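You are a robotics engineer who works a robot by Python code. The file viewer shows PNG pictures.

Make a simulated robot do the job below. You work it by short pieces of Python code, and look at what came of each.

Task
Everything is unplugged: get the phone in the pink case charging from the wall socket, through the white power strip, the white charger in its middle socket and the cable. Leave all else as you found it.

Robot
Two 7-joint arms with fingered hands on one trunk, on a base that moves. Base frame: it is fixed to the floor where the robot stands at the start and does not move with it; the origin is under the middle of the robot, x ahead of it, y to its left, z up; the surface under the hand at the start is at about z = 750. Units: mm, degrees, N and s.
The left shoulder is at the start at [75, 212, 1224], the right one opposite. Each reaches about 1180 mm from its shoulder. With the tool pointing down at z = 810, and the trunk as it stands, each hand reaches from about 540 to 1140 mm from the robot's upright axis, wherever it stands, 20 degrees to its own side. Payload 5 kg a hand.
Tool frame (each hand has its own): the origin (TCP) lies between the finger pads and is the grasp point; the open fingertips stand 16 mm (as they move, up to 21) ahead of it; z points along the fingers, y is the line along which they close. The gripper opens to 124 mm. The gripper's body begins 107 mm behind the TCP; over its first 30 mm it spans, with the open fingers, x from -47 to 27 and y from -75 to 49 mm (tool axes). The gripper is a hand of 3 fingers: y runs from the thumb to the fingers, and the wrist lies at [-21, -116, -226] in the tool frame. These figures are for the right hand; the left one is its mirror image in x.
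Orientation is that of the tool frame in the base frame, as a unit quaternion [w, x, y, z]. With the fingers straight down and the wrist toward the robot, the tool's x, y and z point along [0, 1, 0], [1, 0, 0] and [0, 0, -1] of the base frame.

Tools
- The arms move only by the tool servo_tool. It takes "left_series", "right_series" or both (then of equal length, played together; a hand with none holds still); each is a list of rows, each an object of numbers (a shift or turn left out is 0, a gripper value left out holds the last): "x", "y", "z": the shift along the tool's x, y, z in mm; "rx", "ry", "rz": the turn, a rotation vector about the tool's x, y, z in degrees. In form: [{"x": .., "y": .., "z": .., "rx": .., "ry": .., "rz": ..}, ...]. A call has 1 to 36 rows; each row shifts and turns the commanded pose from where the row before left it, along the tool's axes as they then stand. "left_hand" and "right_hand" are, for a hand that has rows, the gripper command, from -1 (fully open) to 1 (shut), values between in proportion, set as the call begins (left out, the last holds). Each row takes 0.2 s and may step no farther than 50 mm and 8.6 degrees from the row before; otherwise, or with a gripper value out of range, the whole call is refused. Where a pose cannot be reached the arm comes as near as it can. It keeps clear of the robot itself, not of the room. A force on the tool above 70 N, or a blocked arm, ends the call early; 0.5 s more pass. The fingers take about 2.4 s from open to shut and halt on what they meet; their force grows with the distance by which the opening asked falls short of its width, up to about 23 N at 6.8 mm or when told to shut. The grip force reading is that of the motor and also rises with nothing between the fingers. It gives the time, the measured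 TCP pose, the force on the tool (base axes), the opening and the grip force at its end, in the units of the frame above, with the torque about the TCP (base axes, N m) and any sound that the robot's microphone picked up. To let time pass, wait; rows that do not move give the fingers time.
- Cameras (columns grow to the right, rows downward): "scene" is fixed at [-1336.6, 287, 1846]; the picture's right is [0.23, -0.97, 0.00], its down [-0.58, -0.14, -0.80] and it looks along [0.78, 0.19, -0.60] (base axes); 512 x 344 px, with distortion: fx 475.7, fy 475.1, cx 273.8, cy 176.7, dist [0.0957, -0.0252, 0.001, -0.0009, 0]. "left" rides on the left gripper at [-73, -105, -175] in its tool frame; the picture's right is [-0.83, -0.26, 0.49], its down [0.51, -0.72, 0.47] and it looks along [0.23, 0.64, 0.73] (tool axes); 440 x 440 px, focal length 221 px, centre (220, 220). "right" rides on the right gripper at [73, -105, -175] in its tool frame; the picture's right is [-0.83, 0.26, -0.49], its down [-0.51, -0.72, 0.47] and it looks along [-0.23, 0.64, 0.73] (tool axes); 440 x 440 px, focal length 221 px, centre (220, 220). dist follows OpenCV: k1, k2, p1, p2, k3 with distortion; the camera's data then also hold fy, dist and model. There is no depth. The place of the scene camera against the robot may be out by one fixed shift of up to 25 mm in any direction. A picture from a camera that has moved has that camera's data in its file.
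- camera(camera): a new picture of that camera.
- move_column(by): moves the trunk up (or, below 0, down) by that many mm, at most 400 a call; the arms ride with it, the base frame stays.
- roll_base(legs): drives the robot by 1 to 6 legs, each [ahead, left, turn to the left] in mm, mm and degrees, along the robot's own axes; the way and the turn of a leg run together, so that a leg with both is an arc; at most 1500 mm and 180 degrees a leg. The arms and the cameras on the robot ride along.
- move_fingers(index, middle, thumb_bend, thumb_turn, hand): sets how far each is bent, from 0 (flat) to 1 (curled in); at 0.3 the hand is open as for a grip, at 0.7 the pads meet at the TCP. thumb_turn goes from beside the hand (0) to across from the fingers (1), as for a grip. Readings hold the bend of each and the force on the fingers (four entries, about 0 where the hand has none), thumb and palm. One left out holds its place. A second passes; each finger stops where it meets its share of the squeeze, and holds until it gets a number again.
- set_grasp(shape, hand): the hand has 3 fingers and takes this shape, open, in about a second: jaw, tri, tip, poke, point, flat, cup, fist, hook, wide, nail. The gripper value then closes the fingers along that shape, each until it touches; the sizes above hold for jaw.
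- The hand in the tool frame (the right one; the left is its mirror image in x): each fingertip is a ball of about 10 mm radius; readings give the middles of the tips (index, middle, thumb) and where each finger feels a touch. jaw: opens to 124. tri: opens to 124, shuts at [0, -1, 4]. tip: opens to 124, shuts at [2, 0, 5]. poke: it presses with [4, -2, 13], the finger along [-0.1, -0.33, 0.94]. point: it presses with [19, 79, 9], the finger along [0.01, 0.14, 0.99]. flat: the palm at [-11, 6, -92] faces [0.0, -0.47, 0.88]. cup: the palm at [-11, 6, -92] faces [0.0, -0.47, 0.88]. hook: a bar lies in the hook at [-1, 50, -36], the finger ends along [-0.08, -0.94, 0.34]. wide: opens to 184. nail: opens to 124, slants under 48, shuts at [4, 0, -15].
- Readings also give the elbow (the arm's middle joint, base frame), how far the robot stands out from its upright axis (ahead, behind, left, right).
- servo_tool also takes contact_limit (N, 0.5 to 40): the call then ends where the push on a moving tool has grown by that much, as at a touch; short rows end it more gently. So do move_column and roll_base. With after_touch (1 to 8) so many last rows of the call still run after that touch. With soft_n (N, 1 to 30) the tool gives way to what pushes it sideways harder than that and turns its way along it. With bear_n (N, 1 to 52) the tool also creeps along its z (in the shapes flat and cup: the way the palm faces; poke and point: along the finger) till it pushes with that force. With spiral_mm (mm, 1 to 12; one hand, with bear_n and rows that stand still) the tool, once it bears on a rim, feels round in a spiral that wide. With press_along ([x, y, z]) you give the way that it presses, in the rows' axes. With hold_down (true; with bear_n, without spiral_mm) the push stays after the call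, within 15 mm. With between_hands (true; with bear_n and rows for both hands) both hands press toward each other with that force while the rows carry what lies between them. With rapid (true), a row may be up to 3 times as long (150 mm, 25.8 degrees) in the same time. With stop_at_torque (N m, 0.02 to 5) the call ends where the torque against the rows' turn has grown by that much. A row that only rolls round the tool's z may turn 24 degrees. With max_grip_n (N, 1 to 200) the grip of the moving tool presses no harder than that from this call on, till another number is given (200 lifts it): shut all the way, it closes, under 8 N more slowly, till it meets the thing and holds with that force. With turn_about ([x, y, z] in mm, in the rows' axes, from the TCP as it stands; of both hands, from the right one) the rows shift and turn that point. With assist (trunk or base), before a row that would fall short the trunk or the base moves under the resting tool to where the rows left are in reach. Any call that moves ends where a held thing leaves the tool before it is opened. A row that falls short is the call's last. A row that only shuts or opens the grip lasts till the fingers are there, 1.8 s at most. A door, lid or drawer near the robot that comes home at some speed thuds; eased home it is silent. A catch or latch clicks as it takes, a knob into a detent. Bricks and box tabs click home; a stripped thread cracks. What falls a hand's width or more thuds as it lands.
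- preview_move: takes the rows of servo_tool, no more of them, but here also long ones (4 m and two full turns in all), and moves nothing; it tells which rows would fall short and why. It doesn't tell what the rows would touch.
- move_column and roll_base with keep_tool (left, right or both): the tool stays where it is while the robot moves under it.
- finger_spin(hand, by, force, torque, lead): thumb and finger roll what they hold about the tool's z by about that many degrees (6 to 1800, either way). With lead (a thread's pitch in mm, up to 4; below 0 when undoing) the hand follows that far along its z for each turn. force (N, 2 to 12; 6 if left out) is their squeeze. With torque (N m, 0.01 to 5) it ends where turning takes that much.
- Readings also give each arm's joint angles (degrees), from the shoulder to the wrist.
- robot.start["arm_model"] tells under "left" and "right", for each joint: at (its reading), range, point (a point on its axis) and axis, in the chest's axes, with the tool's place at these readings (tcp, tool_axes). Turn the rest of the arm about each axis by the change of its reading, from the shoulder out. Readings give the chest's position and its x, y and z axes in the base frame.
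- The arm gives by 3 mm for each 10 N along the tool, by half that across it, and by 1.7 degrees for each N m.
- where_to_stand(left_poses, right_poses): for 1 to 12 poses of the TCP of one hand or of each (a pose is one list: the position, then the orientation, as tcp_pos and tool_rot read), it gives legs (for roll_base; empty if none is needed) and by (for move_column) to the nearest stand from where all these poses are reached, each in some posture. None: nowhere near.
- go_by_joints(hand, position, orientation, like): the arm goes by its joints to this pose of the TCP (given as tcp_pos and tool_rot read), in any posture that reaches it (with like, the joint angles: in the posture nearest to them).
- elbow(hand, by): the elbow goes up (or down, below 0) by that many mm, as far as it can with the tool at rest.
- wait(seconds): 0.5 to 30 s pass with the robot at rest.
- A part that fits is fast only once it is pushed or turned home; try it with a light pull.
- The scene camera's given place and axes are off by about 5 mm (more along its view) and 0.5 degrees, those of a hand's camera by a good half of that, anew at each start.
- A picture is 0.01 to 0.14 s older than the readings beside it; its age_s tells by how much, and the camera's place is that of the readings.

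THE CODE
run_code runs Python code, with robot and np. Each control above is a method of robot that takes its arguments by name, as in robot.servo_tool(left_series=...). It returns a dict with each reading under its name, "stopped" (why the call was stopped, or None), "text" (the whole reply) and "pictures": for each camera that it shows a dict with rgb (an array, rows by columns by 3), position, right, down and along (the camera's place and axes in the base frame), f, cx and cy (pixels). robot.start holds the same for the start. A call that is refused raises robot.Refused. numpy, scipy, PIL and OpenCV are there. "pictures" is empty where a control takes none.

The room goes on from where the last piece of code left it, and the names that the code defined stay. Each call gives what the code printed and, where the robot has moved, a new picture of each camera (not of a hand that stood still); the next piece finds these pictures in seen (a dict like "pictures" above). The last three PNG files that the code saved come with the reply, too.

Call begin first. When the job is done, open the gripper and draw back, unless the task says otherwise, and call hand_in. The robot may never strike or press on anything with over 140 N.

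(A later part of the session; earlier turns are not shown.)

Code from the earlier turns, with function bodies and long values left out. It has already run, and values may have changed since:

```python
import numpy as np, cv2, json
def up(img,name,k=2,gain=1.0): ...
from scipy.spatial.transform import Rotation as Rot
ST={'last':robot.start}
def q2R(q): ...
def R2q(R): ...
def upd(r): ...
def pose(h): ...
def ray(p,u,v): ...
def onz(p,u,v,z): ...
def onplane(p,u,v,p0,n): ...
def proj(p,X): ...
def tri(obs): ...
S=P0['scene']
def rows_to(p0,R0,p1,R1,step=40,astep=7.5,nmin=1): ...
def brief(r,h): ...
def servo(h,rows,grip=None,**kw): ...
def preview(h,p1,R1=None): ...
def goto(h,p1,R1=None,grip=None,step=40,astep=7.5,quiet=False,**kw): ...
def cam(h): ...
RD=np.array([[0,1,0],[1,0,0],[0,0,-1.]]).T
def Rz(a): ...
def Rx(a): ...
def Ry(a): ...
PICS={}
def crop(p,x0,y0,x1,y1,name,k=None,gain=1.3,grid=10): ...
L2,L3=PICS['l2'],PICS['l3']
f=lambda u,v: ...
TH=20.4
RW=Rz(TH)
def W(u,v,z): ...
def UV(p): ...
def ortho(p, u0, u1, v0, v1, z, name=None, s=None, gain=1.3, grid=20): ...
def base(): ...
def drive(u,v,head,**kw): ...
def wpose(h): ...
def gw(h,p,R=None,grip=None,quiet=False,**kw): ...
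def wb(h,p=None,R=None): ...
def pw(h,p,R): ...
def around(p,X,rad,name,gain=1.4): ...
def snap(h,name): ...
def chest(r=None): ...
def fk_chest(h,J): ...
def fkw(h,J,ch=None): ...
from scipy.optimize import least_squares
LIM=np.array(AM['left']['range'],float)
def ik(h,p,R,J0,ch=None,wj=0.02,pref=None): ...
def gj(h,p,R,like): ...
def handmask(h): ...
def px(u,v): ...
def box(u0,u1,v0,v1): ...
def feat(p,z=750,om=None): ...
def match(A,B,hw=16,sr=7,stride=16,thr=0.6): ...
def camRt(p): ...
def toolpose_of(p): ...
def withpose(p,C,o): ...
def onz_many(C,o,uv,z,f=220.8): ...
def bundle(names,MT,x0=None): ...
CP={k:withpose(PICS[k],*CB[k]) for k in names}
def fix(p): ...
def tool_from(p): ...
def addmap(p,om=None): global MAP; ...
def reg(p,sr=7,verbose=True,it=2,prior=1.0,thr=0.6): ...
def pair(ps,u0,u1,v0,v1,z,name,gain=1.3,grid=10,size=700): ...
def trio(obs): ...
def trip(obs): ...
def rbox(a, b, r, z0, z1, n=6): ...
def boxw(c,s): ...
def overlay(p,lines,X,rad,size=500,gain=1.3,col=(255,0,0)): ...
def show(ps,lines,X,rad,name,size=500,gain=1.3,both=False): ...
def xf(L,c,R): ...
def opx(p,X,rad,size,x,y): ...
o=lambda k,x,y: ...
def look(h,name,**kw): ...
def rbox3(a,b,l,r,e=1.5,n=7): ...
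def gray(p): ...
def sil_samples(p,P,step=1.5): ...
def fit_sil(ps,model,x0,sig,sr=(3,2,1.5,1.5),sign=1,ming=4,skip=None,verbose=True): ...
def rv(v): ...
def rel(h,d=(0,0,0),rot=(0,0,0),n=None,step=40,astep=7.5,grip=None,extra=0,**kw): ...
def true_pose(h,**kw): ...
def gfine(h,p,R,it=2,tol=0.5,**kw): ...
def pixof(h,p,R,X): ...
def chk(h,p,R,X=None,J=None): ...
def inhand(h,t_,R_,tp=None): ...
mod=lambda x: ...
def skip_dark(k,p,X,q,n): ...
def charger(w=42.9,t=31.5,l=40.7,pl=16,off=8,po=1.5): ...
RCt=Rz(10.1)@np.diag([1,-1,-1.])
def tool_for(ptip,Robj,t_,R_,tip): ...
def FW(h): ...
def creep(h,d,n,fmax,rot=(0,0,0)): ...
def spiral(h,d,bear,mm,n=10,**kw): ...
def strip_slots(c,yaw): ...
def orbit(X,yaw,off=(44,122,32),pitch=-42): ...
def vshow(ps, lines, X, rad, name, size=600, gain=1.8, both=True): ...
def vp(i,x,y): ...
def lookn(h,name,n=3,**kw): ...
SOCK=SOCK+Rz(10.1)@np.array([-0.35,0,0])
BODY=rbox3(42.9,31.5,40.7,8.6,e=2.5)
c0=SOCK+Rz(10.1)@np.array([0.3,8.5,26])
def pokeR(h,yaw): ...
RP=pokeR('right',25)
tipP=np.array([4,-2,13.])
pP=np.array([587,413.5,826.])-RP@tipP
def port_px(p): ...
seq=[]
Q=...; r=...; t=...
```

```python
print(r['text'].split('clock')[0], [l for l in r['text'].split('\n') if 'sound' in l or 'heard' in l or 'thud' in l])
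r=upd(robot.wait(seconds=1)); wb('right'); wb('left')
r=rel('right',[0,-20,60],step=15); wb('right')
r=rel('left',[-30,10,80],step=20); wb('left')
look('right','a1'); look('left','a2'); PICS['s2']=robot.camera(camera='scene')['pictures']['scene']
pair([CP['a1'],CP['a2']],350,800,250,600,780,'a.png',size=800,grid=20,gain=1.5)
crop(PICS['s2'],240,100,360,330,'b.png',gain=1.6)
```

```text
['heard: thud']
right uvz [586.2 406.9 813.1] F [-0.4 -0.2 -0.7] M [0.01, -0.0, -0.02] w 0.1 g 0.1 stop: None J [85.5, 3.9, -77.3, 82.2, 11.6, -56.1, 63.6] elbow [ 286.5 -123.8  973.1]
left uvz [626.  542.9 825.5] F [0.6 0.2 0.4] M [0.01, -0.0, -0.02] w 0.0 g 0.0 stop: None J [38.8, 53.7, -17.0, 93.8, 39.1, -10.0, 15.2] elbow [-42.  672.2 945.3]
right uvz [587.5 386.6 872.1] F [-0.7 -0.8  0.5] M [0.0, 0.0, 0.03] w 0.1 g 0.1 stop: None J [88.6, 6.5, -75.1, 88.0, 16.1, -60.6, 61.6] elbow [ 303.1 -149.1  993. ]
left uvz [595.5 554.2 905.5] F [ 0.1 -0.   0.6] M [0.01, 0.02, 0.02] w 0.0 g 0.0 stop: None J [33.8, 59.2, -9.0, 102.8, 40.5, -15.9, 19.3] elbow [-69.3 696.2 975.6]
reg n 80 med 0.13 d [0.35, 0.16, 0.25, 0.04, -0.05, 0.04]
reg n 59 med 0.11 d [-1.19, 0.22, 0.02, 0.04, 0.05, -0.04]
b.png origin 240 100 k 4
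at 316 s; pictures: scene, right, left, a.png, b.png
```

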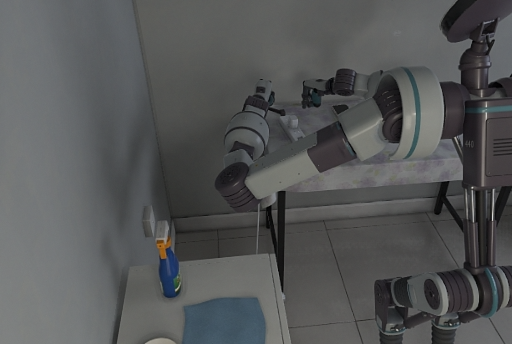

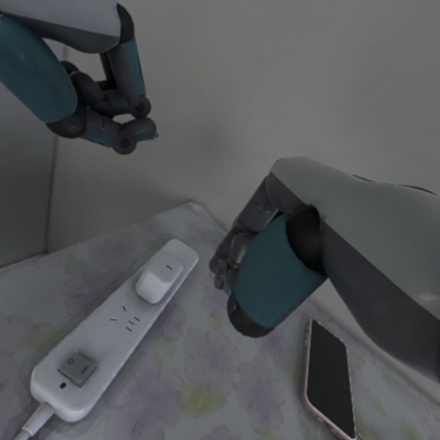

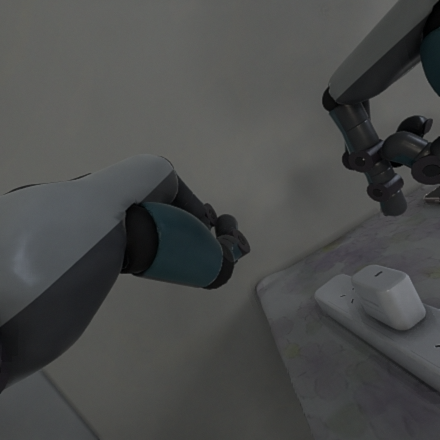

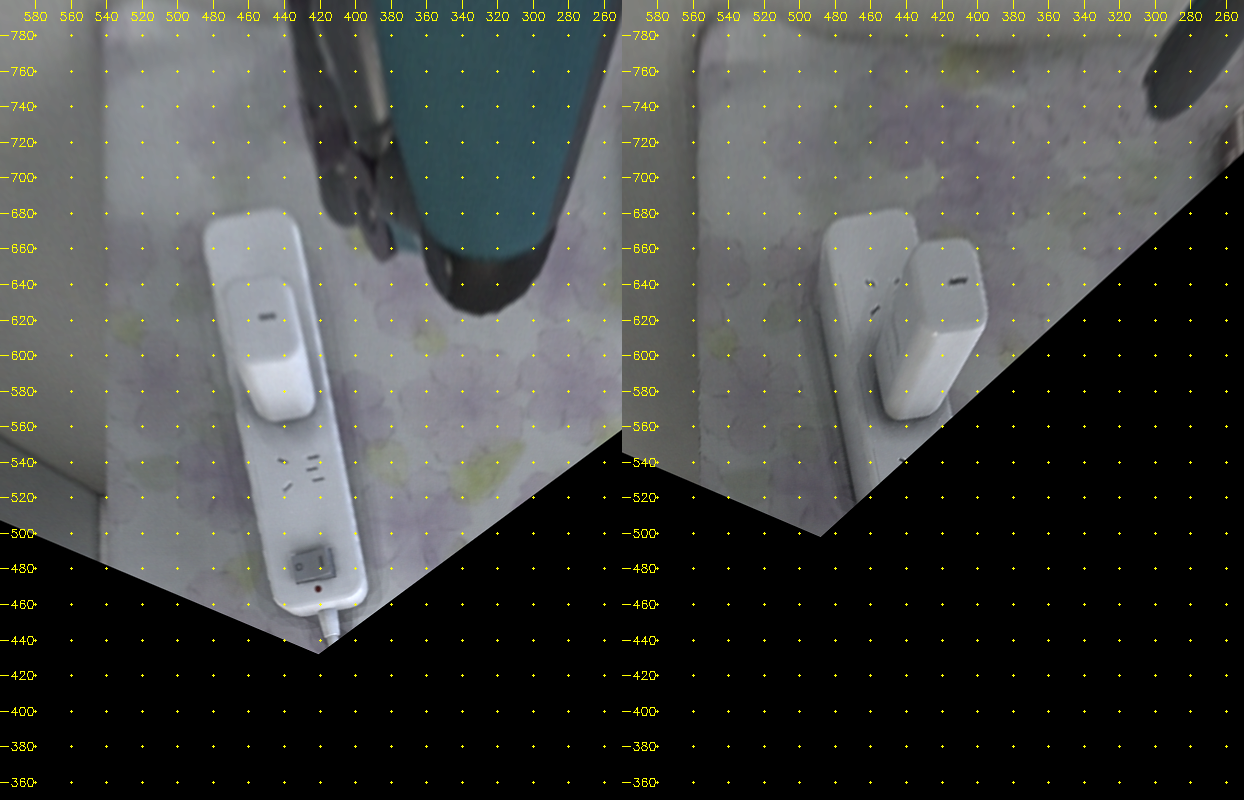

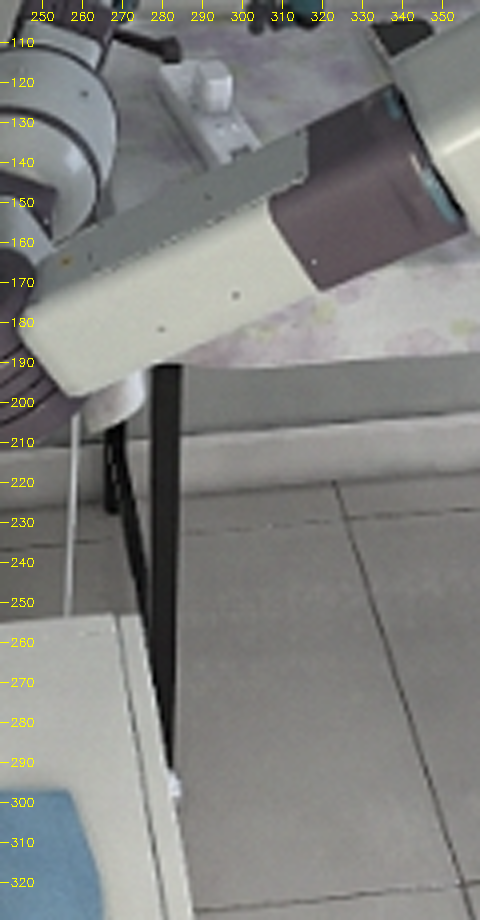

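```python
r=gw('right',[520,100,930],Rz(10)@RD)
r=gw('left',[400,660,930],RD); wb('left')
lookn('left','b1'); up(CP['b1']['rgb'],'a.png',2.4,1.6)
print(chk('left',[350,720,850],Ry(15)@RD,[250,600,20]))
```

```text
right uvz [520.8 102.4 933.3] F [-0.9  0.2 -0.2] M [0.02, -0.02, -0.01] w 0.1 g 0.0 stop: None
    err [0.8 2.4 3.3] [0.  0.  0.3] J [92.2, 30.8, -66.9, 113.2, 39.0, -89.3, 60.9] elbow [ 273.3 -347.  1044.4]
left uvz [398.7 658.4 931.5] F [ 0.5 -0.5 -0.5] M [-0.0, -0.01, -0.02] w 0.0 g 0.0 stop: None
    err [-1.3 -1.6  1.5] [-0.4 -0.  -0. ] J [1.1, 74.8, 30.1, 113.3, 68.6, -61.1, 16.6] elbow [-153.1  759.  1112.7]
left uvz [398.7 658.4 931.5] F [ 0.5 -0.5 -0.5] M [-0.0, -0.01, -0.02] w 0.0 g 0.0 stop: None J [1.1, 74.8, 30.1, 113.3, 68.6, -61.1, 16.6] elbow [-153.1  759.  1112.7]
reg n 53 med 0.11 d [0.27, 0.52, 1.74, -0.01, -0.0, 0.16]
[350 720 850] [ -1.6  77.6  24.9 103.2  75.3 -65.    7.9] 0.0 0.0 elbow [-145.  762. 1130.] wrist [ 297.  741. 1098.] (array([ 341.,  292., 1028.]), array([ 294.9,  648.2, 1045.4]))
[ -1.6  77.6  24.9 103.2  75.3 -65.    7.9]
at 320 s; pictures: scene, right, left, a.png
```

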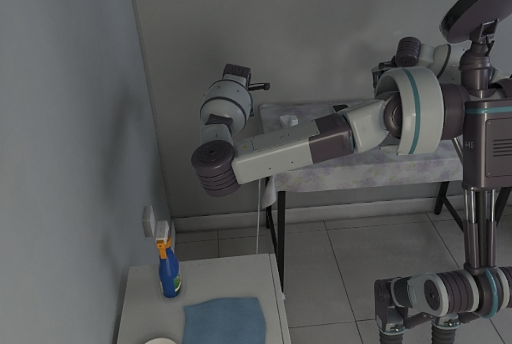

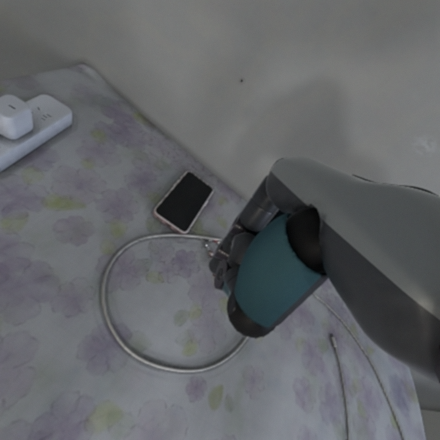

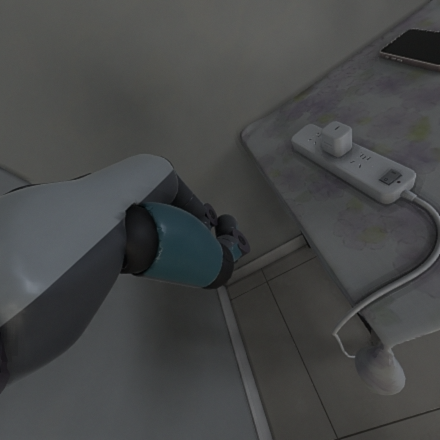

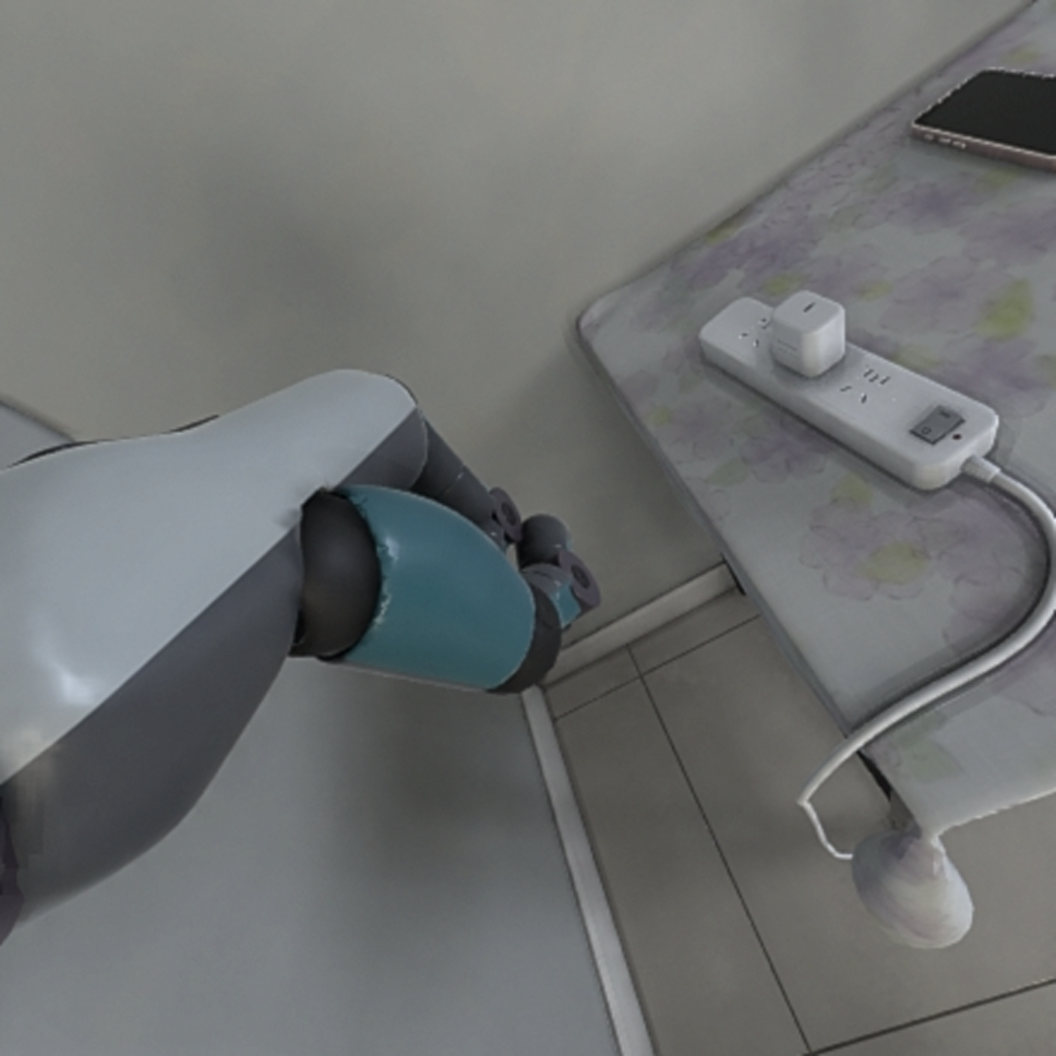

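```python
print('bottle base',UV(onz(S,171,293,807)),'top?',[UV(onz(S,162,229,z)) for z in (1000,1050,1080)])
p,R=[260,740,850],Rz(15)@Ry(10)@RD
J=chk('left',p,R,[280,560,20])
r=upd(robot.elbow(hand='left',by=60)); wb('left')
r=gw('left',p,R)
q=snap('left','b2'); CP['b2']=fix(q); up(q['rgb'],'a.png',2.4,1.6)
```

```text
bottle base [-261.5  907.9  807. ] top? [array([-213.9,  909.8, 1000. ]), array([-269.3,  899.4, 1050. ]), array([-302.6,  893.2, 1080. ])]
[260 740 850] [-12.5  59.1  45.1 114.4  61.5 -72.9  16.3] 0.0 0.0 elbow [-256.  713. 1036.] wrist [ 182.  741. 1092.] (array([ 356.,  286., 1026.]), array([ 209.1,  652.1, 1039.9]))
left uvz [398.9 658.3 931.6] F [0.  0.1 0.5] M [0.02, -0.01, -0.01] w 0.0 g 0.1 stop: None J [-22.6, 81.2, 47.6, 113.2, 71.8, -53.4, 20.1] elbow [-152.2  769.1 1172.4]
left uvz [260.8 741.3 848.1] F [0.8 0.2 0. ] M [-0.03, -0.04, 0.01] w 0.0 g 0.0 stop: None
    err [ 0.8  1.3 -1.9] [ 0.  -0.2 -0. ] J [-27.1, 65.2, 51.2, 114.1, 65.4, -63.6, 20.7] elbow [-261.3  735.9 1102.6]
at 323 s; pictures: scene, left, a.png
```

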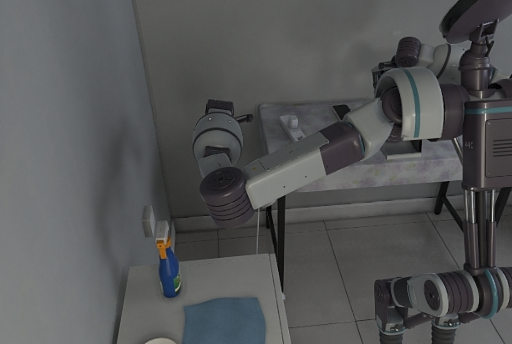

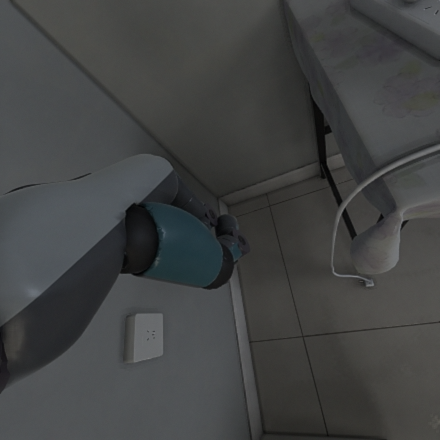

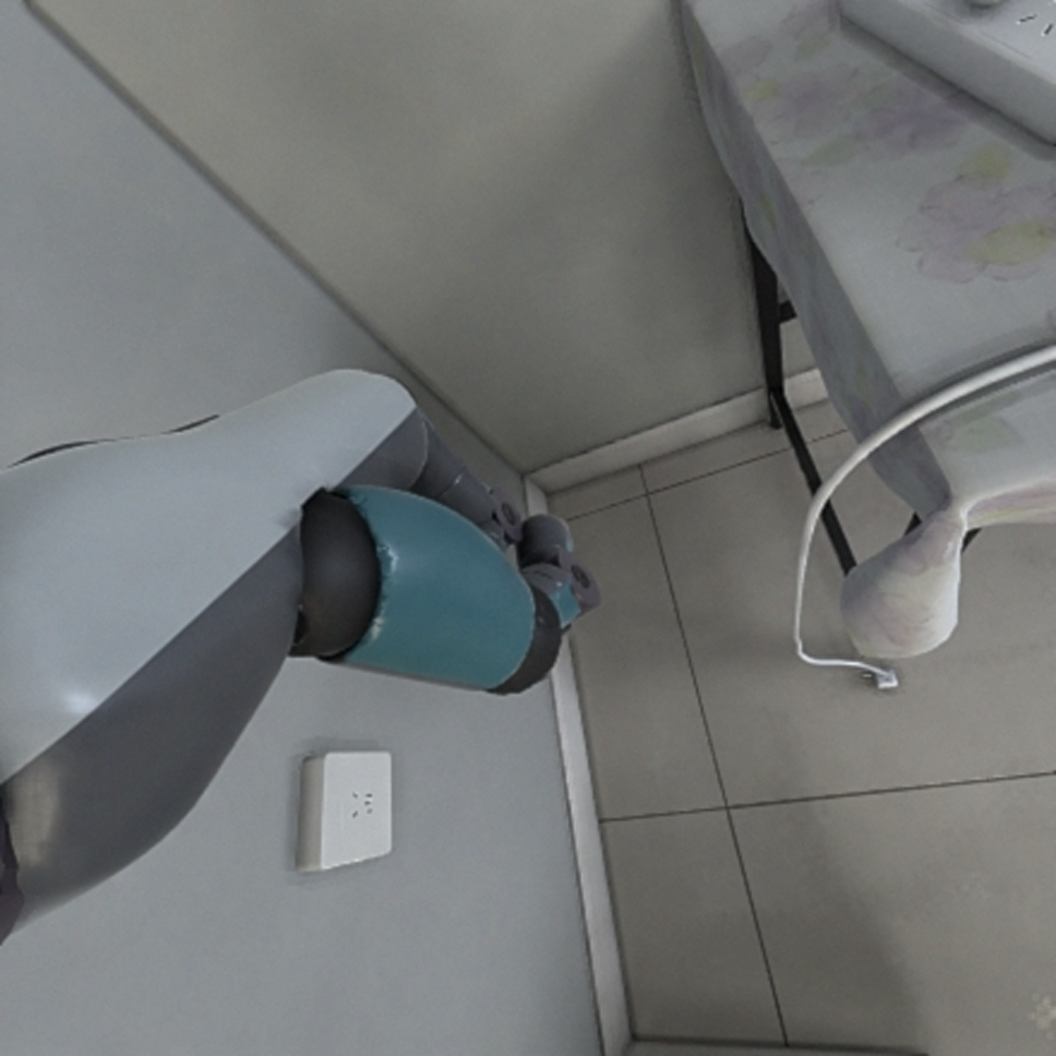

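```python
B2=CP['b2']; g=lambda x,y:(x/2.4-.3,y/2.4-.3)
print('plug',UV(onz(B2,*g(887,680),12)),'bend',UV(onz(B2,*g(815,660),5)))
L2f=fix(dict(L2,hand='left')); L3f=fix(dict(L3,hand='left'))
print('sock',trip([(B2,*g(363,804)),(L2f,104.7,396),(L3f,*f(544,643))]) if False else trip([(B2,*g(363,804)),(L2f,104.7,396),(L3f,217.3,256.9)]))
# cord points: rays from b2 against the line seen from the scene camera
for x,y in ((900,422),(850,465),(820,500),(803,560),(798,620),(800,650)):
    o,d=ray(B2,*g(x,y)); print((x,y),[UV(o+d*(z-o[2])/d[2]).round().tolist() for z in (750,700,600,500,300,100)])
print([UV(onplane(PICS['s2'],u,v,W(360,0,0),RW[:,0])).round().tolist() for u,v in ((258,205),(257.3,230),(256.3,252))])
R0c=Rz(11.5)@np.diag([1,-1,-1.])
mod=lambda x: BODY@(rv(x[3:6])@R0c).T+x[:3]
ks=('a1','a2','b1')
x=fit_sil([CP[k] for k in ks],mod,[584,441,801,0,0,0],[4,4,4,3,3,3],sr=(3,2,1.5,1.2),sign=1,ming=2)
vs=vshow([CP[k] for k in ks],xf(charger(),x[:3],rv(x[3:6])@R0c),x[:3],40,'a.png',500,gain=None)
```

```text
plug [284.4 515.8  12. ] bend [334.5 604.7   5. ]
sock (array([ 208.1, 1017.7,  634. ]), [0.8, 1.6, 0.8])
(900, 422) [[349.0, 566.0, 750.0], [374.0, 551.0, 700.0], [422.0, 520.0, 600.0], [471.0, 490.0, 500.0], [569.0, 429.0, 300.0], [667.0, 368.0, 100.0]]
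(850, 465) [[334.0, 594.0, 750.0], [356.0, 584.0, 700.0], [400.0, 563.0, 600.0], [444.0, 542.0, 500.0], [531.0, 501.0, 300.0], [619.0, 460.0, 100.0]]
(820, 500) [[320.0, 613.0, 750.0], [340.0, 606.0, 700.0], [379.0, 591.0, 600.0], [417.0, 577.0, 500.0], [495.0, 549.0, 300.0], [573.0, 521.0, 100.0]]
(803, 560) [[292.0, 630.0, 750.0], [306.0, 626.0, 700.0], [335.0, 618.0, 600.0], [364.0, 609.0, 500.0], [422.0, 593.0, 300.0], [480.0, 577.0, 100.0]]
(798, 620) [[263.0, 641.0, 750.0], [273.0, 639.0, 700.0], [292.0, 635.0, 600.0], [311.0, 630.0, 500.0], [349.0, 622.0, 300.0], [387.0, 613.0, 100.0]]
(800, 650) [[249.0, 645.0, 750.0], [256.0, 643.0, 700.0], [271.0, 640.0, 600.0], [285.0, 637.0, 500.0], [313.0, 631.0, 300.0], [342.0, 625.0, 100.0]]
[[360.0, 615.0, 571.0], [360.0, 620.0, 430.0], [360.0, 628.0, 297.0]]
n [68, 117, 63] med px 0.19 [583.68, 439.21, 801.5, 3.32, 0.53, -1.46]
at 323 s; pictures: a.png
```

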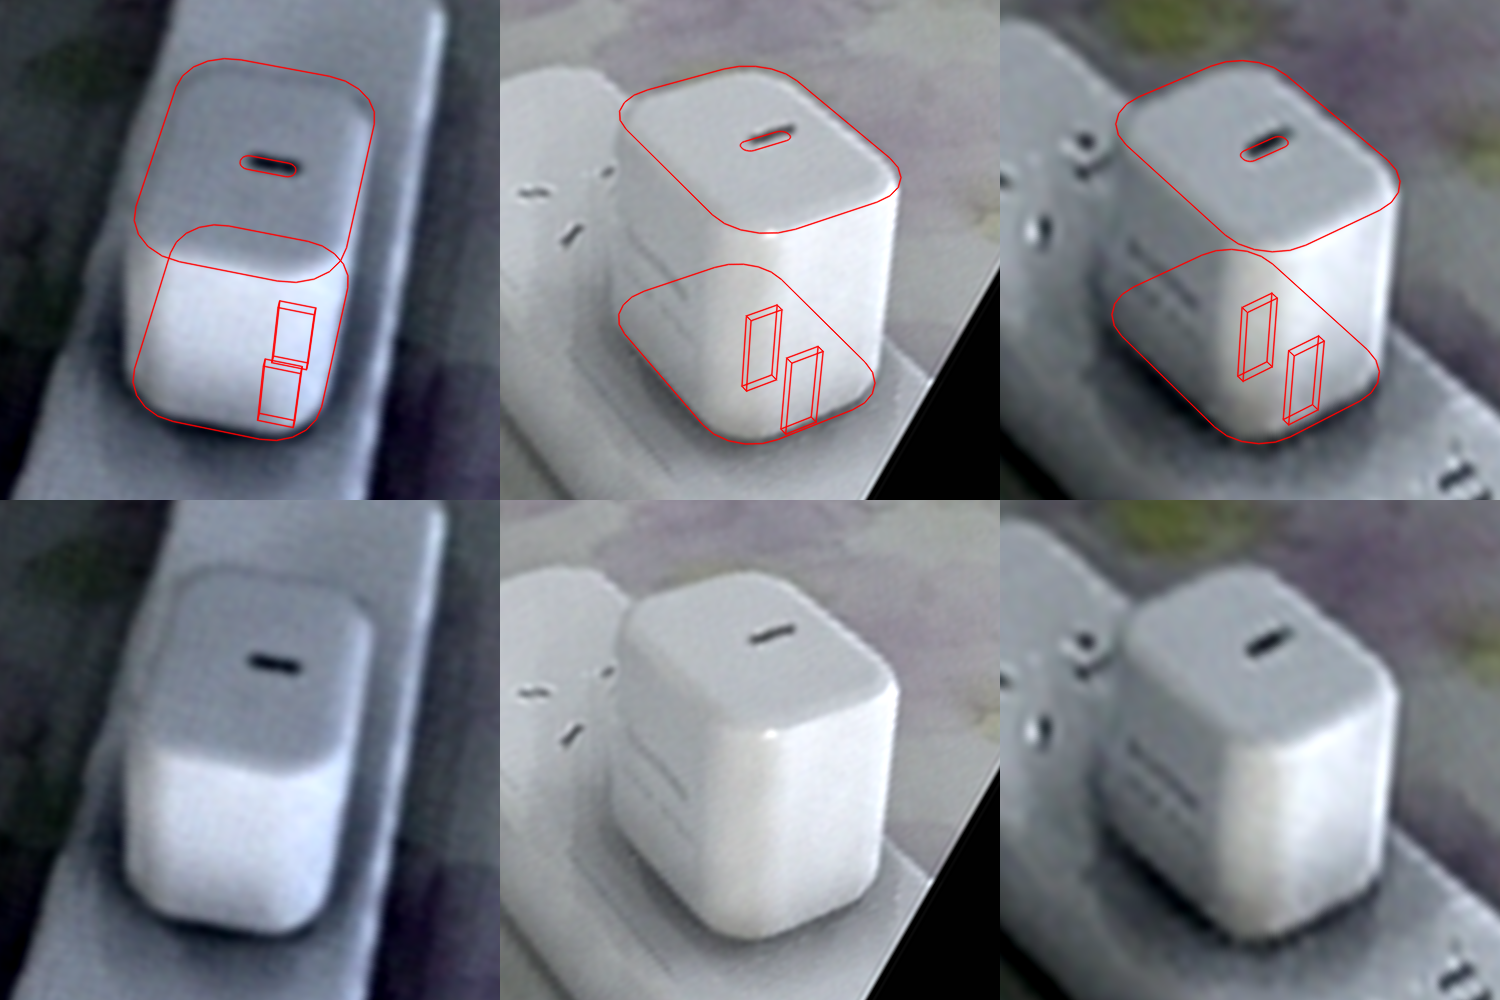

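```python
OBS={'table':([300,-555,660],[840,562,752]),'flap':([245,535,600],[320,620,745]),'leg':([315,515,0],[365,560,700]),'cab':([-1100,595,0],[-165,1050,812]),
     'bottle':([-315,865,800],[-205,950,1075]),'lwall':([-2000,1045,0],[900,1200,2500]),'bwall':([842,-2000,0],[1000,1200,2500]),'floor':([-3000,-3000,-100],[3000,3000,0])}
def boxd(P,b):
    lo,hi=np.array(b[0]),np.array(b[1]); return np.linalg.norm(np.maximum(np.maximum(lo-P,P-hi),0),axis=-1)
def spheres(h,J,ch=None):
    p,R,pts=fkw(h,J,ch); sx=1 if h=='right' else -1; L=[]
    for a,b,r0,nm in ((pts[1],pts[3],62,'upper'),(pts[3],pts[5],62,'fore')):
        for t in np.linspace(0,1,8): L.append((a+(b-a)*t,r0,nm))
    L.append((pts[3],72,'elbow'))
    for c,r0,nm in (([-21,-116,-226],55,'wrist'),([-15,-70,-175],45,'hand'),([-10,-15,-120],50,'hand'),([73,-105,-175],25,'cam'),([40,-110,-195],20,'cam')):
        L.append((p+R@(np.array(c)*[sx,1,1]),r0,nm))
    return L
def clear(h,J=None,ch=None,n=3):
    J=ST['last'][h+'_joint angles'] if J is None else J; L=spheres(h,J,ch); P=np.array([l[0] for l in L]); rr=np.array([l[1] for l in L]); out=[]
    for k,b in OBS.items():
        d=boxd(P,b)-rr; i=d.argmin(); out.append((int(d[i]),k,L[i][2]))
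    return sorted(out)[:n]
def armarm(JL=None,JR=None,ch=None):
    A=spheres('left',ST['last']['left_joint angles'] if JL is None else JL,ch);B=spheres('right',ST['last']['right_joint angles'] if JR is None else JR,ch)
    return min((int(np.linalg.norm(a[0]-b[0])-a[1]-b[1]),a[2],b[2]) for a in A for b in B)
C0=np.array(robot.start['chest axes']).T
def chest_at(u,v,head,dz=0):
    Rb=Rz(head+TH); return W(u,v,0)+Rb@np.array([60,0,1234+dz]),Rb@C0
def frame(z,y):
    z=np.array(z,float);z/=np.linalg.norm(z);y=np.array(y,float);y-=z*(y@z);y/=np.linalg.norm(y);return np.array([np.cross(y,z),y,z]).T
def ev(h,p,R,ch,J0,X=None):
    J,e,a=ik(h,p,R,J0,ch); pts=fkw(h,J,ch)[2]
    print(h,np.array(p),J.round(),round(e),round(a),'elb',pts[3].round(),clear(h,J,ch),'' if X is None else pixof(h,p,R,X)); return J
RWALL=frame([0,1,0],[1,0,0])
for st in ((-60,200,60,-100),(-100,250,70,-100),(-80,280,60,-150)):
    ch=chest_at(*st); print(st)
    ev('left',[335,627,280],frame([0.82,0,-0.57],[0,1,0]),ch,[20,10,0,40,60,-20,0])
    ev('left',[260,740,1150],frame([0.82,0.3,-0.3],[0,1,0]),ch,[40,20,0,110,60,-20,0])
    ev('right',[200,750,800],RWALL,ch,[30,10,-10,100,60,-30,0])
    ev('right',[208,990,628],RWALL,ch,[30,10,-10,60,60,-30,0])
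```

```text
(-60, 200, 60, -100)
left [335 627 280] [ 21.  -6. -22.  63.  56.   9.   6.] 0 0 elb [-166.  317.  650.] [(49, 'leg', 'hand'), (136, 'flap', 'cam'), (171, 'cab', 'fore')] 
left [ 260  740 1150] [ 57. -22. -21. 143. -29. -97.  67.] 9 1 elb [ 83. 488. 758.] [(97, 'flap', 'elbow'), (145, 'table', 'elbow'), (160, 'cab', 'upper')] 
right [200 750 800] [  6. -16. -25. 122. 104.  24. -41.] 0 0 elb [-38. 108. 692.] [(25, 'flap', 'hand'), (88, 'table', 'hand'), (122, 'leg', 'hand')] 
right [208 990 628] [ 35. -22. -16.  69.  59.  30.  14.] 0 0 elb [ 43. 333. 692.] [(106, 'flap', 'fore'), (125, 'lwall', 'hand'), (167, 'table', 'fore')] 
(-100, 250, 70, -100)
left [335 627 280] [ 23. -11. -32.  55.  51.  12.   7.] 0 0 elb [-172.  342.  658.] [(49, 'leg', 'hand'), (136, 'flap', 'cam'), (157, 'cab', 'fore')] 
left [ 260  740 1150] [ 57. -22. -41. 138. -31. -97.  80.] 0 0 elb [ -4. 546. 757.] [(72, 'cab', 'upper'), (176, 'flap', 'elbow'), (231, 'table', 'elbow')] 
right [200 750 800] [  1.  -8. -16. 132. 108.  28. -36.] 0 0 elb [ -9. 101. 689.] [(25, 'flap', 'hand'), (88, 'table', 'hand'), (122, 'leg', 'hand')] 
right [208 990 628] [ 28. -19.  -3.  84.  61.  22.  11.] 0 0 elb [ -9. 338. 673.] [(121, 'flap', 'fore'), (124, 'lwall', 'hand'), (150, 'cab', 'fore')] 
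(-80, 280, 60, -150)
left [335 627 280] [ 10. -15. -16.  75.  53.   4.  -6.] 0 0 elb [-163.  288.  628.] [(49, 'leg', 'hand'), (136, 'flap', 'cam'), (162, 'cab', 'upper')] 
left [ 260  740 1150] [  68.  -22.  -34.  143.  -38. -112.   74.] 10 1 elb [ 97. 615. 758.] [(76, 'flap', 'elbow'), (94, 'cab', 'upper'), (137, 'table', 'elbow')] 
right [200 750 800] [  3.  -3. -29. 136. 113.  35. -45.] 0 0 elb [ 16. 113. 630.] [(25, 'flap', 'hand'), (88, 'table', 'hand'), (122, 'leg', 'hand')] 
right [208 990 628] [ 24. -22. -15.  90.  70.  21.  -3.] 0 0 elb [-19. 337. 633.] [(124, 'flap', 'fore'), (124, 'lwall', 'hand'), (145, 'cab', 'fore')]
at 323 s; pictures: none, as the robot has not moved
```

```python
for st in ((-130,120,60,-200),(-130,120,60,-100),(-130,120,60,50),(-160,150,65,-150)):
    ch=chest_at(*st); print(st)
    ev('left',[335,627,280],frame([0.8,0.15,-0.57],[0,1,0]),ch,[30,15,0,40,60,-20,0])
    ev('left',[260,760,1150],frame([0.7,0.6,-0.3],[0,1,0]),ch,[50,35,0,110,60,-20,0])
    ev('right',[200,800,830],RWALL,ch,[30,25,-20,100,60,-30,0])
    ev('right',[208,990,628],RWALL,ch,[30,15,-20,60,60,-30,0])
```

```text
(-130, 120, 60, -200)
left [335 627 280] [ 23. -22.  -4.  70.  89.   4. -49.] 0 0 elb [-121.  195.  581.] [(37, 'leg', 'hand'), (148, 'flap', 'cam'), (210, 'table', 'cam')] 
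left [ 260  760 1150] [ 74. -22. -22. 122. -47. -91.  75.] 0 0 elb [ 60. 489. 741.] [(119, 'flap', 'elbow'), (145, 'cab', 'upper'), (168, 'table', 'elbow')] 
right [200 800 830] [ 30. -22. -20. 118. -49. -37. 110.] 0 0 elb [-50. 216. 586.] [(63, 'flap', 'hand'), (128, 'table', 'hand'), (163, 'leg', 'hand')] 
right [208 990 628] [ 47. -22. -13.  69.  80.  26.  -6.] 0 0 elb [ 19. 328. 619.] [(112, 'flap', 'fore'), (125, 'lwall', 'hand'), (164, 'cab', 'fore')] 
(-130, 120, 60, -100)
left [335 627 280] [ 34. -12. -20.  45.  51.  20.  11.] 0 0 elb [-139.  305.  665.] [(37, 'leg', 'hand'), (148, 'flap', 'cam'), (201, 'cab', 'fore')] 
left [ 260  760 1150] [ 59. -22. -24. 125. -49. -80.  78.] 0 0 elb [ 19. 416. 766.] [(180, 'cab', 'upper'), (181, 'flap', 'fore'), (209, 'table', 'fore')] 
right [200 800 830] [ 29.  -9. -25. 110. 118.  37. -44.] 0 0 elb [ 32. 162. 655.] [(63, 'flap', 'hand'), (128, 'table', 'hand'), (163, 'leg', 'hand')] 
right [208 990 628] [ 50. -19. -14.  52.  61.  32.  20.] 0 0 elb [ 49. 339. 722.] [(104, 'flap', 'fore'), (125, 'lwall', 'hand'), (165, 'table', 'fore')] 
(-130, 120, 60, 50)
left [335 627 280] [ 49. -14. -30.   9.  43.  32.  35.] 68 6 elb [-63. 389. 854.] [(59, 'leg', 'hand'), (77, 'flap', 'cam'), (144, 'table', 'cam')] 
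left [ 260  760 1150] [ 40. -22. -23. 123. -53. -60.  86.] 0 0 elb [-48. 300. 852.] [(247, 'cab', 'elbow'), (285, 'flap', 'fore'), (285, 'table', 'fore')] 
right [200 800 830] [ 22. -22. -10.  94.  72.  14.  -5.] 0 0 elb [-75. 162. 832.] [(63, 'flap', 'hand'), (128, 'table', 'hand'), (163, 'leg', 'hand')] 
right [208 990 628] [ 66. -19. -27.   9.  55.  49.  52.] 22 3 elb [ 94. 427. 941.] [(88, 'flap', 'fore'), (141, 'lwall', 'hand'), (148, 'table', 'fore')] 
(-160, 150, 65, -150)
left [335 627 280] [ 29. -19. -17.  53.  52.  15.  -3.] 0 0 elb [-151.  272.  627.] [(37, 'leg', 'hand'), (148, 'flap', 'cam'), (209, 'table', 'cam')] 
left [ 260  760 1150] [ 69. -22. -33. 119. -48. -90.  84.] 0 0 elb [-11. 503. 762.] [(100, 'cab', 'upper'), (183, 'flap', 'fore'), (230, 'table', 'fore')] 
right [200 800 830] [ 24. -22.  -9. 121. -42. -29. 104.] 0 0 elb [-101.  213.  632.] [(63, 'flap', 'hand'), (128, 'table', 'hand'), (163, 'leg', 'hand')] 
right [208 990 628] [ 43. -21.  -2.  72.  67.  20.   4.] 0 0 elb [-25. 340. 652.] [(125, 'flap', 'fore'), (125, 'lwall', 'hand'), (141, 'cab', 'fore')]
at 323 s; pictures: none, as the robot has not moved
```

```python
def ik2(h,p,R,j2,ch=None,seeds=None):
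    ch=ch or chest(); best=None
    for J0 in seeds or ([40,j2,-20,80,60,-40,0],[40,j2,-20,80,60,40,0],[40,j2,-20,80,-30,-40,60],[40,j2,-20,80,120,40,-60]):
        def f(J):
            q,Q,_=fkw(h,J,ch); return np.r_[q-np.array(p),5*np.degrees(Rot.from_matrix(Q@R.T).as_rotvec()),0.3*(J[1]-j2),0.003*(J-[40,20,-20,80,40,0,0])]
        s=least_squares(f,np.array(J0,float),bounds=(LIM[:,0]+1,LIM[:,1]-1),max_nfev=40)
        if best is None or s.cost<best.cost: best=s
    e=best.fun; return best.x,np.linalg.norm(e[:3]),np.linalg.norm(e[3:6])/5
def ev(h,p,R,ch,j2=15,X=None):
    J,e,a=ik2(h,p,R,j2,ch); pts=fkw(h,J,ch)[2]
    print(h,np.array(p).round(),J.round(),round(e),round(a),'elb',pts[3].round(),clear(h,J,ch),'' if X is None else pixof(h,p,R,X)); return J
for st in ((-130,120,60,-130),(-160,170,70,-130)):
    ch=chest_at(*st); print(st)
    for j2 in (0,20):
        ev('left',[335,630,280],frame([0.8,0,-0.57],[0,1,0]),ch,j2)
        ev('left',[260,760,1150],frame([0.7,0.6,-0.3],[0,1,0]),ch,j2+10)
        ev('right',[200,800,830],RWALL,ch,j2)
        ev('right',[208,990,628],RWALL,ch,j2-10)
```

```text
(-130, 120, 60, -130)
left [335 630 280] [ 36.  -0. -40.  57. 103.  18. -21.] 0 0 elb [-207.  363.  625.] [(50, 'leg', 'hand'), (134, 'flap', 'cam'), (135, 'cab', 'fore')] 
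left [ 260  760 1150] [  85.   10.  -46.  124.  -25. -109.  110.] 0 0 elb [-118.  679.  856.] [(-7, 'cab', 'elbow'), (133, 'bottle', 'elbow'), (286, 'flap', 'fore')] 
right [200 800 830] [ 36.  -0. -34. 113. 123.  50. -39.] 0 0 elb [122. 173. 625.] [(63, 'flap', 'hand'), (109, 'table', 'elbow'), (163, 'leg', 'hand')] 
right [208 990 628] [ 54. -10. -33.  58.  90.  41.   8.] 0 0 elb [117. 329. 684.] [(78, 'flap', 'fore'), (111, 'table', 'elbow'), (124, 'lwall', 'hand')] 
left [335 630 280] [ 58.  10. -90.  57. 129.  41.   2.] 0 0 elb [-200.  521.  679.] [(1, 'cab', 'elbow'), (50, 'leg', 'hand'), (134, 'flap', 'cam')] 
left [ 260  760 1150] [  98.   20.  -59.  124.  -11. -114.  127.] 0 0 elb [-169.  739.  953.] [(58, 'bottle', 'elbow'), (68, 'cab', 'elbow'), (233, 'lwall', 'elbow')] 
right [200 800 830] [ 57.  20. -59. 113. 132.  75. -19.] 0 0 elb [328. 221. 700.] [(-72, 'table', 'elbow'), (52, 'flap', 'fore'), (106, 'leg', 'fore')] 
right [208 990 628] [ 78.   4. -88.  58. 136.  69.  23.] 0 0 elb [271. 400. 784.] [(-29, 'table', 'elbow'), (-22, 'flap', 'fore'), (39, 'leg', 'fore')] 
(-160, 170, 70, -130)
left [335 630 280] [ 54.  -2. -89.  49. 123.  37.  -2.] 0 0 elb [-210.  493.  666.] [(30, 'cab', 'elbow'), (50, 'leg', 'hand'), (134, 'flap', 'cam')] 
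left [ 260  760 1150] [  98.    2.  -63.  118.  -17. -114.  125.] 0 0 elb [-162.  736.  940.] [(55, 'cab', 'elbow'), (64, 'bottle', 'elbow'), (237, 'lwall', 'elbow')] 
right [200 800 830] [ 25.   0. -17. 124. 127.  44. -47.] 0 0 elb [ 57. 177. 615.] [(63, 'flap', 'hand'), (128, 'table', 'hand'), (163, 'leg', 'hand')] 
right [208 990 628] [ 41. -10.  -9.  76.  82.  28.   0.] 0 0 elb [ 28. 328. 643.] [(110, 'flap', 'fore'), (124, 'lwall', 'hand'), (168, 'cab', 'fore')] 
left [335 630 280] [ 55.  -2. -90.  49. 124.  37.  -2.] 0 0 elb [-209.  496.  667.] [(27, 'cab', 'elbow'), (50, 'leg', 'hand'), (134, 'flap', 'cam')] 
left [ 260  760 1150] [  98.    2.  -63.  118.  -16. -114.  125.] 1 0 elb [-164.  739.  944.] [(59, 'cab', 'elbow'), (60, 'bottle', 'elbow'), (234, 'lwall', 'elbow')] 
right [200 800 830] [ 34.  20. -32. 124. 127.  63. -30.] 0 0 elb [227. 189. 643.] [(2, 'table', 'elbow'), (63, 'flap', 'hand'), (141, 'leg', 'fore')] 
right [208 990 628] [ 50.  10. -39.  76. 109.  52.   4.] 0 0 elb [190. 336. 662.] [(36, 'flap', 'fore'), (37, 'table', 'elbow'), (101, 'leg', 'fore')]
at 323 s; pictures: none, as the robot has not moved
```

```python
print('dish on cabinet',UV(onz(S,160,341,830)),UV(onz(S,265,330,807)))
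def swivel(h,J,d,ch=None):
    # joint angles with the same tool pose and the elbow d mm higher
    ch=ch or chest(); p,R,pts=fkw(h,J,ch); z=pts[3][2]+d
    def f(K):
        q,Q,pt=fkw(h,K,ch); return np.r_[q-p,5*np.degrees(Rot.from_matrix(Q@R.T).as_rotvec()),0.5*(pt[3][2]-z),0.05*(K-J)]
    return least_squares(f,np.clip(J,LIM[:,0]+.2,LIM[:,1]-.2),bounds=(LIM[:,0]+.1,LIM[:,1]-.1),max_nfev=20).x
def armclear(h,J=None):
    J=ST['last'][h+'_joint angles'] if J is None else J; L=[l for l in spheres(h,J) if l[2] in('upper','fore','elbow')]
    P=np.array([l[0] for l in L]); rr=np.array([l[1] for l in L]); return min((boxd(P,b)-rr).min() for b in OBS.values())
def safe_go(h,p,R=None,thr=45,step=35,astep=6,verbose=True,**kw):
    p0,R0=wpose(h); R=R0 if R is None else R; rows=rows_to(p0,R0,np.array(p,float),R,step,astep); i=0; worst=999
    while i<len(rows):
        c0=armclear(h); n=1 if c0<thr+60 else 2
        r=servo(h,rows[i:i+n],**kw); i+=n; c=armclear(h); worst=min(worst,c)
        if r['stopped']: print('stopped',r['stopped']); break
        if c<thr and c<c0-1:
            print('halt: clearance',round(c),clear(h),'at row',i,'of',len(rows)); wb(h); return False
    if verbose: wb(h,p,R); print('    clear',clear(h),'worst arm',round(worst),'arm-arm',armarm())
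    return not r['stopped']
safe_go('left',[380,640,930],RD)
safe_go('left',[480,330,950],Ry(-20)@RD)
safe_go('right',[380,-200,1020],RD)
```

```text
dish on cabinet [-424.5  922.   830. ] [-411.   665.9  807. ]
left uvz [379.4 640.5 929.6] F [ 0.5 -0.6  0.9] M [0.02, 0.0, 0.0] w 0.0 g 0.1 stop: None
    err [-0.6  0.5 -0.4] [0.1 0.3 0.1] J [-20.5, 78.6, 45.6, 117.1, 68.5, -55.5, 22.3] elbow [-163.3  764.7 1161.7]
    clear [(65, 'bottle', 'elbow'), (207, 'lwall', 'elbow'), (260, 'flap', 'hand')] worst arm 54 arm-arm (299, 'upper', 'upper')
left uvz [481.1 328.9 951.6] F [-0.3 -0.6 -0.3] M [-0.01, -0.01, 0.02] w 0.0 g 0.0 stop: None
    err [ 1.1 -1.1  1.6] [-0.3  0.  -0.2] J [-37.1, 117.4, 46.1, 132.8, 18.6, -58.3, 99.2] elbow [ 104.9  706.2 1301. ]
    clear [(255, 'table', 'hand'), (265, 'lwall', 'elbow'), (333, 'flap', 'hand')] worst arm 75 arm-arm (83, 'cam', 'cam')
right uvz [ 380.7 -199.9 1018.4] F [ 0.1 -0.4  0.4] M [-0.01, -0.02, 0.02] w 0.1 g 0.1 stop: None
    err [ 0.7  0.1 -1.6] [ 0.1 -0.3 -0.1] J [85.4, 75.0, -51.0, 138.7, 57.3, -82.1, 60.9] elbow [  24.8 -583.1 1162.2]
    clear [(335, 'table', 'hand'), (426, 'bwall', 'hand'), (773, 'flap', 'cam')] worst arm 238 arm-arm (299, 'upper', 'upper')
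at 340 s; pictures: scene, right, left
```

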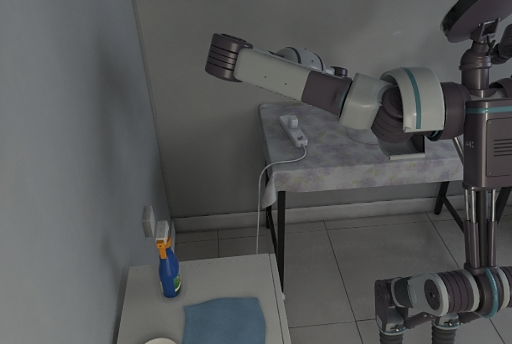

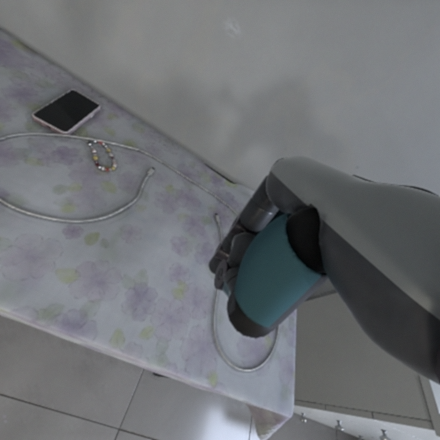

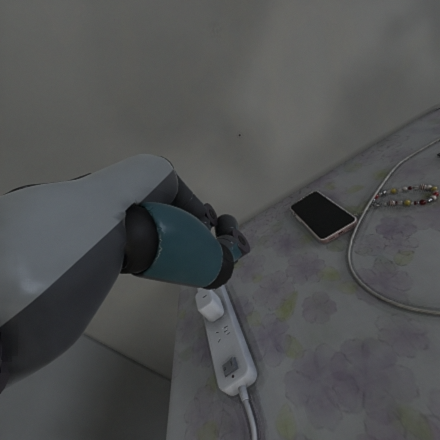

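```python
safe_go('left',[480,520,1030],RD)
J,e,a=ik('left',[480,520,1030],RD,[56,50,-4,116,54,-95,23]); print(J)
J0=np.array(ST['last']['left_joint angles']); print([clear('left',J0+(J-J0)*t,n=1) for t in np.linspace(0,1,8)])
r=gj('left',[480,520,1030],RD,J)
safe_go('left',[470,270,960],Ry(-30)@RD)
```

```text
left uvz [ 478.6  521.4 1031.2] F [-0.8 -0.5 -0.1] M [-0.0, -0.01, -0.02] w 0.0 g 0.0 stop: None
    err [-1.4  1.4  1.2] [-0.1 -0.1 -0.2] J [-13.2, 102.7, 39.5, 116.1, 73.2, -53.7, 42.5] elbow [ -25.   752.  1300.5]
    clear [(221, 'lwall', 'elbow'), (239, 'bottle', 'elbow'), (329, 'bwall', 'hand')] worst arm 221 arm-arm (299, 'upper', 'upper')
[ 56.2  53.4  -2.1 115.7  52.5 -94.8  21.2]
[[(221, 'lwall', 'elbow')], [(183, 'bottle', 'elbow')], [(130, 'bottle', 'elbow')], [(92, 'bottle', 'elbow')], [(84, 'bottle', 'elbow')], [(115, 'bottle', 'elbow')], [(168, 'bottle', 'elbow')], [(196, 'cab', 'elbow')]]
left uvz [ 479.3  520.7 1029.9] F [-0.4  0.1 -0.6] M [-0.0, 0.02, 0.0] w 0.0 g 0.1 stop: None
    err [-0.7  0.7 -0.1] [0.1 0.1 0.2] J [58.7, 63.3, -11.2, 115.9, 58.4, -86.3, 27.5] elbow [  11.4  713.5 1049.4]
left uvz [468.6 268.3 961.1] F [-0.4 -0.8  0.1] M [0.01, -0.03, 0.01] w 0.0 g 0.0 stop: None
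    err [-1.4 -1.7  1.1] [-0.  -0.1 -0.2] J [47.1, 41.8, -27.3, 137.6, 3.4, -76.9, 47.4] elbow [ 21.6 599.9 888.3]
    clear [(127, 'cab', 'elbow'), (193, 'flap', 'elbow'), (225, 'table', 'fore')] worst arm 127 arm-arm (299, 'cam', 'cam')
at 352 s; pictures: scene, left
```

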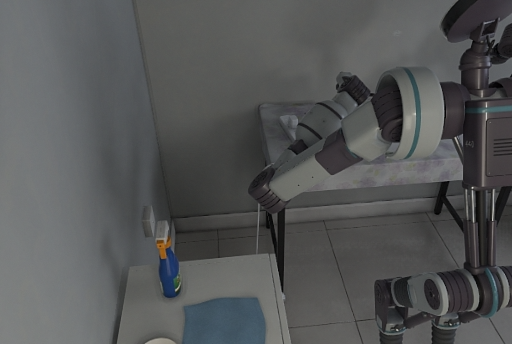

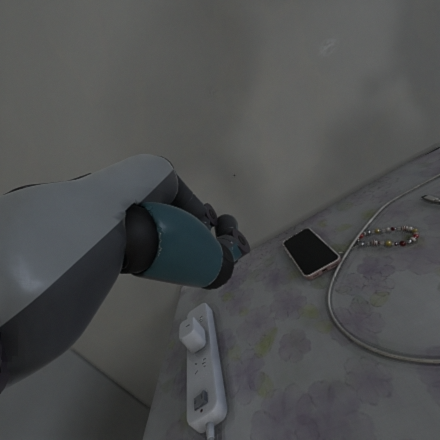

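```python
r=upd(robot.elbow(hand='left',by=-110)); wb('left'); print(clear('left'))
def chest_moved(u,v,head,dz=0):
    c,C=chest(); b=base(); Rb=Rz(head+TH-b[2]); return W(u,v,0)+Rb@(c-[b[0],b[1],0])+[0,0,dz],Rb@C
for st in ((-200,76,20),(-200,76,40),(-200,76,62),(-130,90,62),(-70,110,62),(-70,110,62,-120)):
    ch=chest_moved(*st); print(st,clear('left',None,ch),clear('right',None,ch,2),fkw('left',ST['last']['left_joint angles'],ch)[2][3].round())
```

```text
left uvz [469.4 267.8 960.8] F [-0.3  0.5  0.2] M [-0.01, 0.01, -0.01] w 0.0 g 0.1 stop: None J [38.2, 19.0, -10.6, 137.6, 1.8, -78.0, 21.0] elbow [-14.5 439.4 781.4]
[(142, 'cab', 'elbow'), (195, 'table', 'fore'), (197, 'flap', 'fore')]
(-200, 76, 20) [(42, 'cab', 'elbow'), (254, 'flap', 'fore'), (254, 'table', 'hand')] [(335, 'table', 'hand'), (364, 'bwall', 'hand')] [-145.  482.  781.]
(-200, 76, 40) [(46, 'cab', 'elbow'), (280, 'flap', 'hand'), (300, 'table', 'hand')] [(335, 'table', 'hand'), (373, 'bwall', 'hand')] [-288.  477.  781.]
(-200, 76, 62) [(83, 'cab', 'fore'), (153, 'bottle', 'hand'), (298, 'lwall', 'hand')] [(281, 'bwall', 'elbow'), (335, 'table', 'hand')] [-431.  415.  781.]
(-130, 90, 62) [(71, 'cab', 'fore'), (190, 'bottle', 'hand'), (284, 'lwall', 'hand')] [(211, 'bwall', 'elbow'), (335, 'table', 'hand')] [-361.  429.  781.]
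(-70, 110, 62) [(53, 'cab', 'fore'), (228, 'bottle', 'hand'), (264, 'lwall', 'hand')] [(151, 'bwall', 'elbow'), (335, 'table', 'hand')] [-301.  449.  781.]
(-70, 110, 62, -120) [(0, 'cab', 'fore'), (228, 'bottle', 'hand'), (242, 'flap', 'cam')] [(151, 'bwall', 'elbow'), (215, 'table', 'hand')] [-301.  449.  661.]
at 354 s; pictures: scene
```

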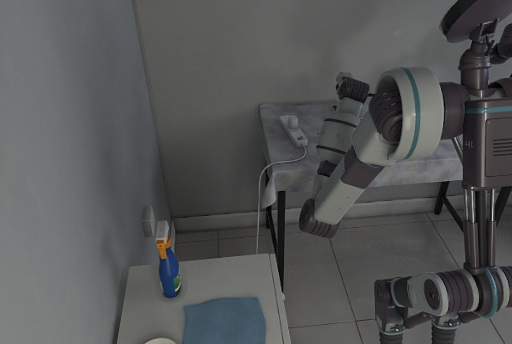

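```python
for st in ((-120,10,0),(-120,10,20),(-120,10,40),(-120,10,62)):
    ch=chest_moved(*st); print(st,clear('left',None,ch,2),clear('right',None,ch,2))
r=drive(-120,10,62); wb('left'); wb('right'); print(clear('left'),clear('right'))
```

```text
(-120, 10, 0) [(131, 'table', 'fore'), (168, 'flap', 'elbow')] [(335, 'table', 'hand'), (350, 'bwall', 'hand')]
(-120, 10, 20) [(132, 'cab', 'elbow'), (221, 'table', 'fore')] [(284, 'bwall', 'hand'), (335, 'table', 'hand')]
(-120, 10, 40) [(112, 'cab', 'elbow'), (263, 'flap', 'hand')] [(293, 'bwall', 'hand'), (335, 'table', 'hand')]
(-120, 10, 62) [(142, 'cab', 'fore'), (254, 'bottle', 'hand')] [(201, 'bwall', 'elbow'), (335, 'table', 'hand')]
base [-120.4    9. ] 61.00000000000001 None [690.0, 265.0, 439.0, 753.0]
left uvz [ 47.  683.2 960.6] F [-0.2 -0.5  0.9] M [0.0, 0.06, 0.03] w 0.0 g 0.1 stop: None J [38.2, 19.1, -10.6, 137.6, 1.8, -78.0, 21.1] elbow [-343.2  352.9  782.2]
right uvz [ 410.3  374.5 1018.4] F [ 1.   0.4 -1.3] M [0.05, 0.01, -0.02] w 0.1 g 0.0 stop: None J [86.9, 75.2, -52.4, 138.6, 57.6, -82.0, 61.1] elbow [ 570.1 -123.2 1165.8]
[(143, 'cab', 'fore'), (265, 'bottle', 'hand'), (346, 'flap', 'hand')] [(201, 'bwall', 'elbow'), (336, 'table', 'hand'), (391, 'flap', 'hand')]
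at 358 s; pictures: scene, right, left
```

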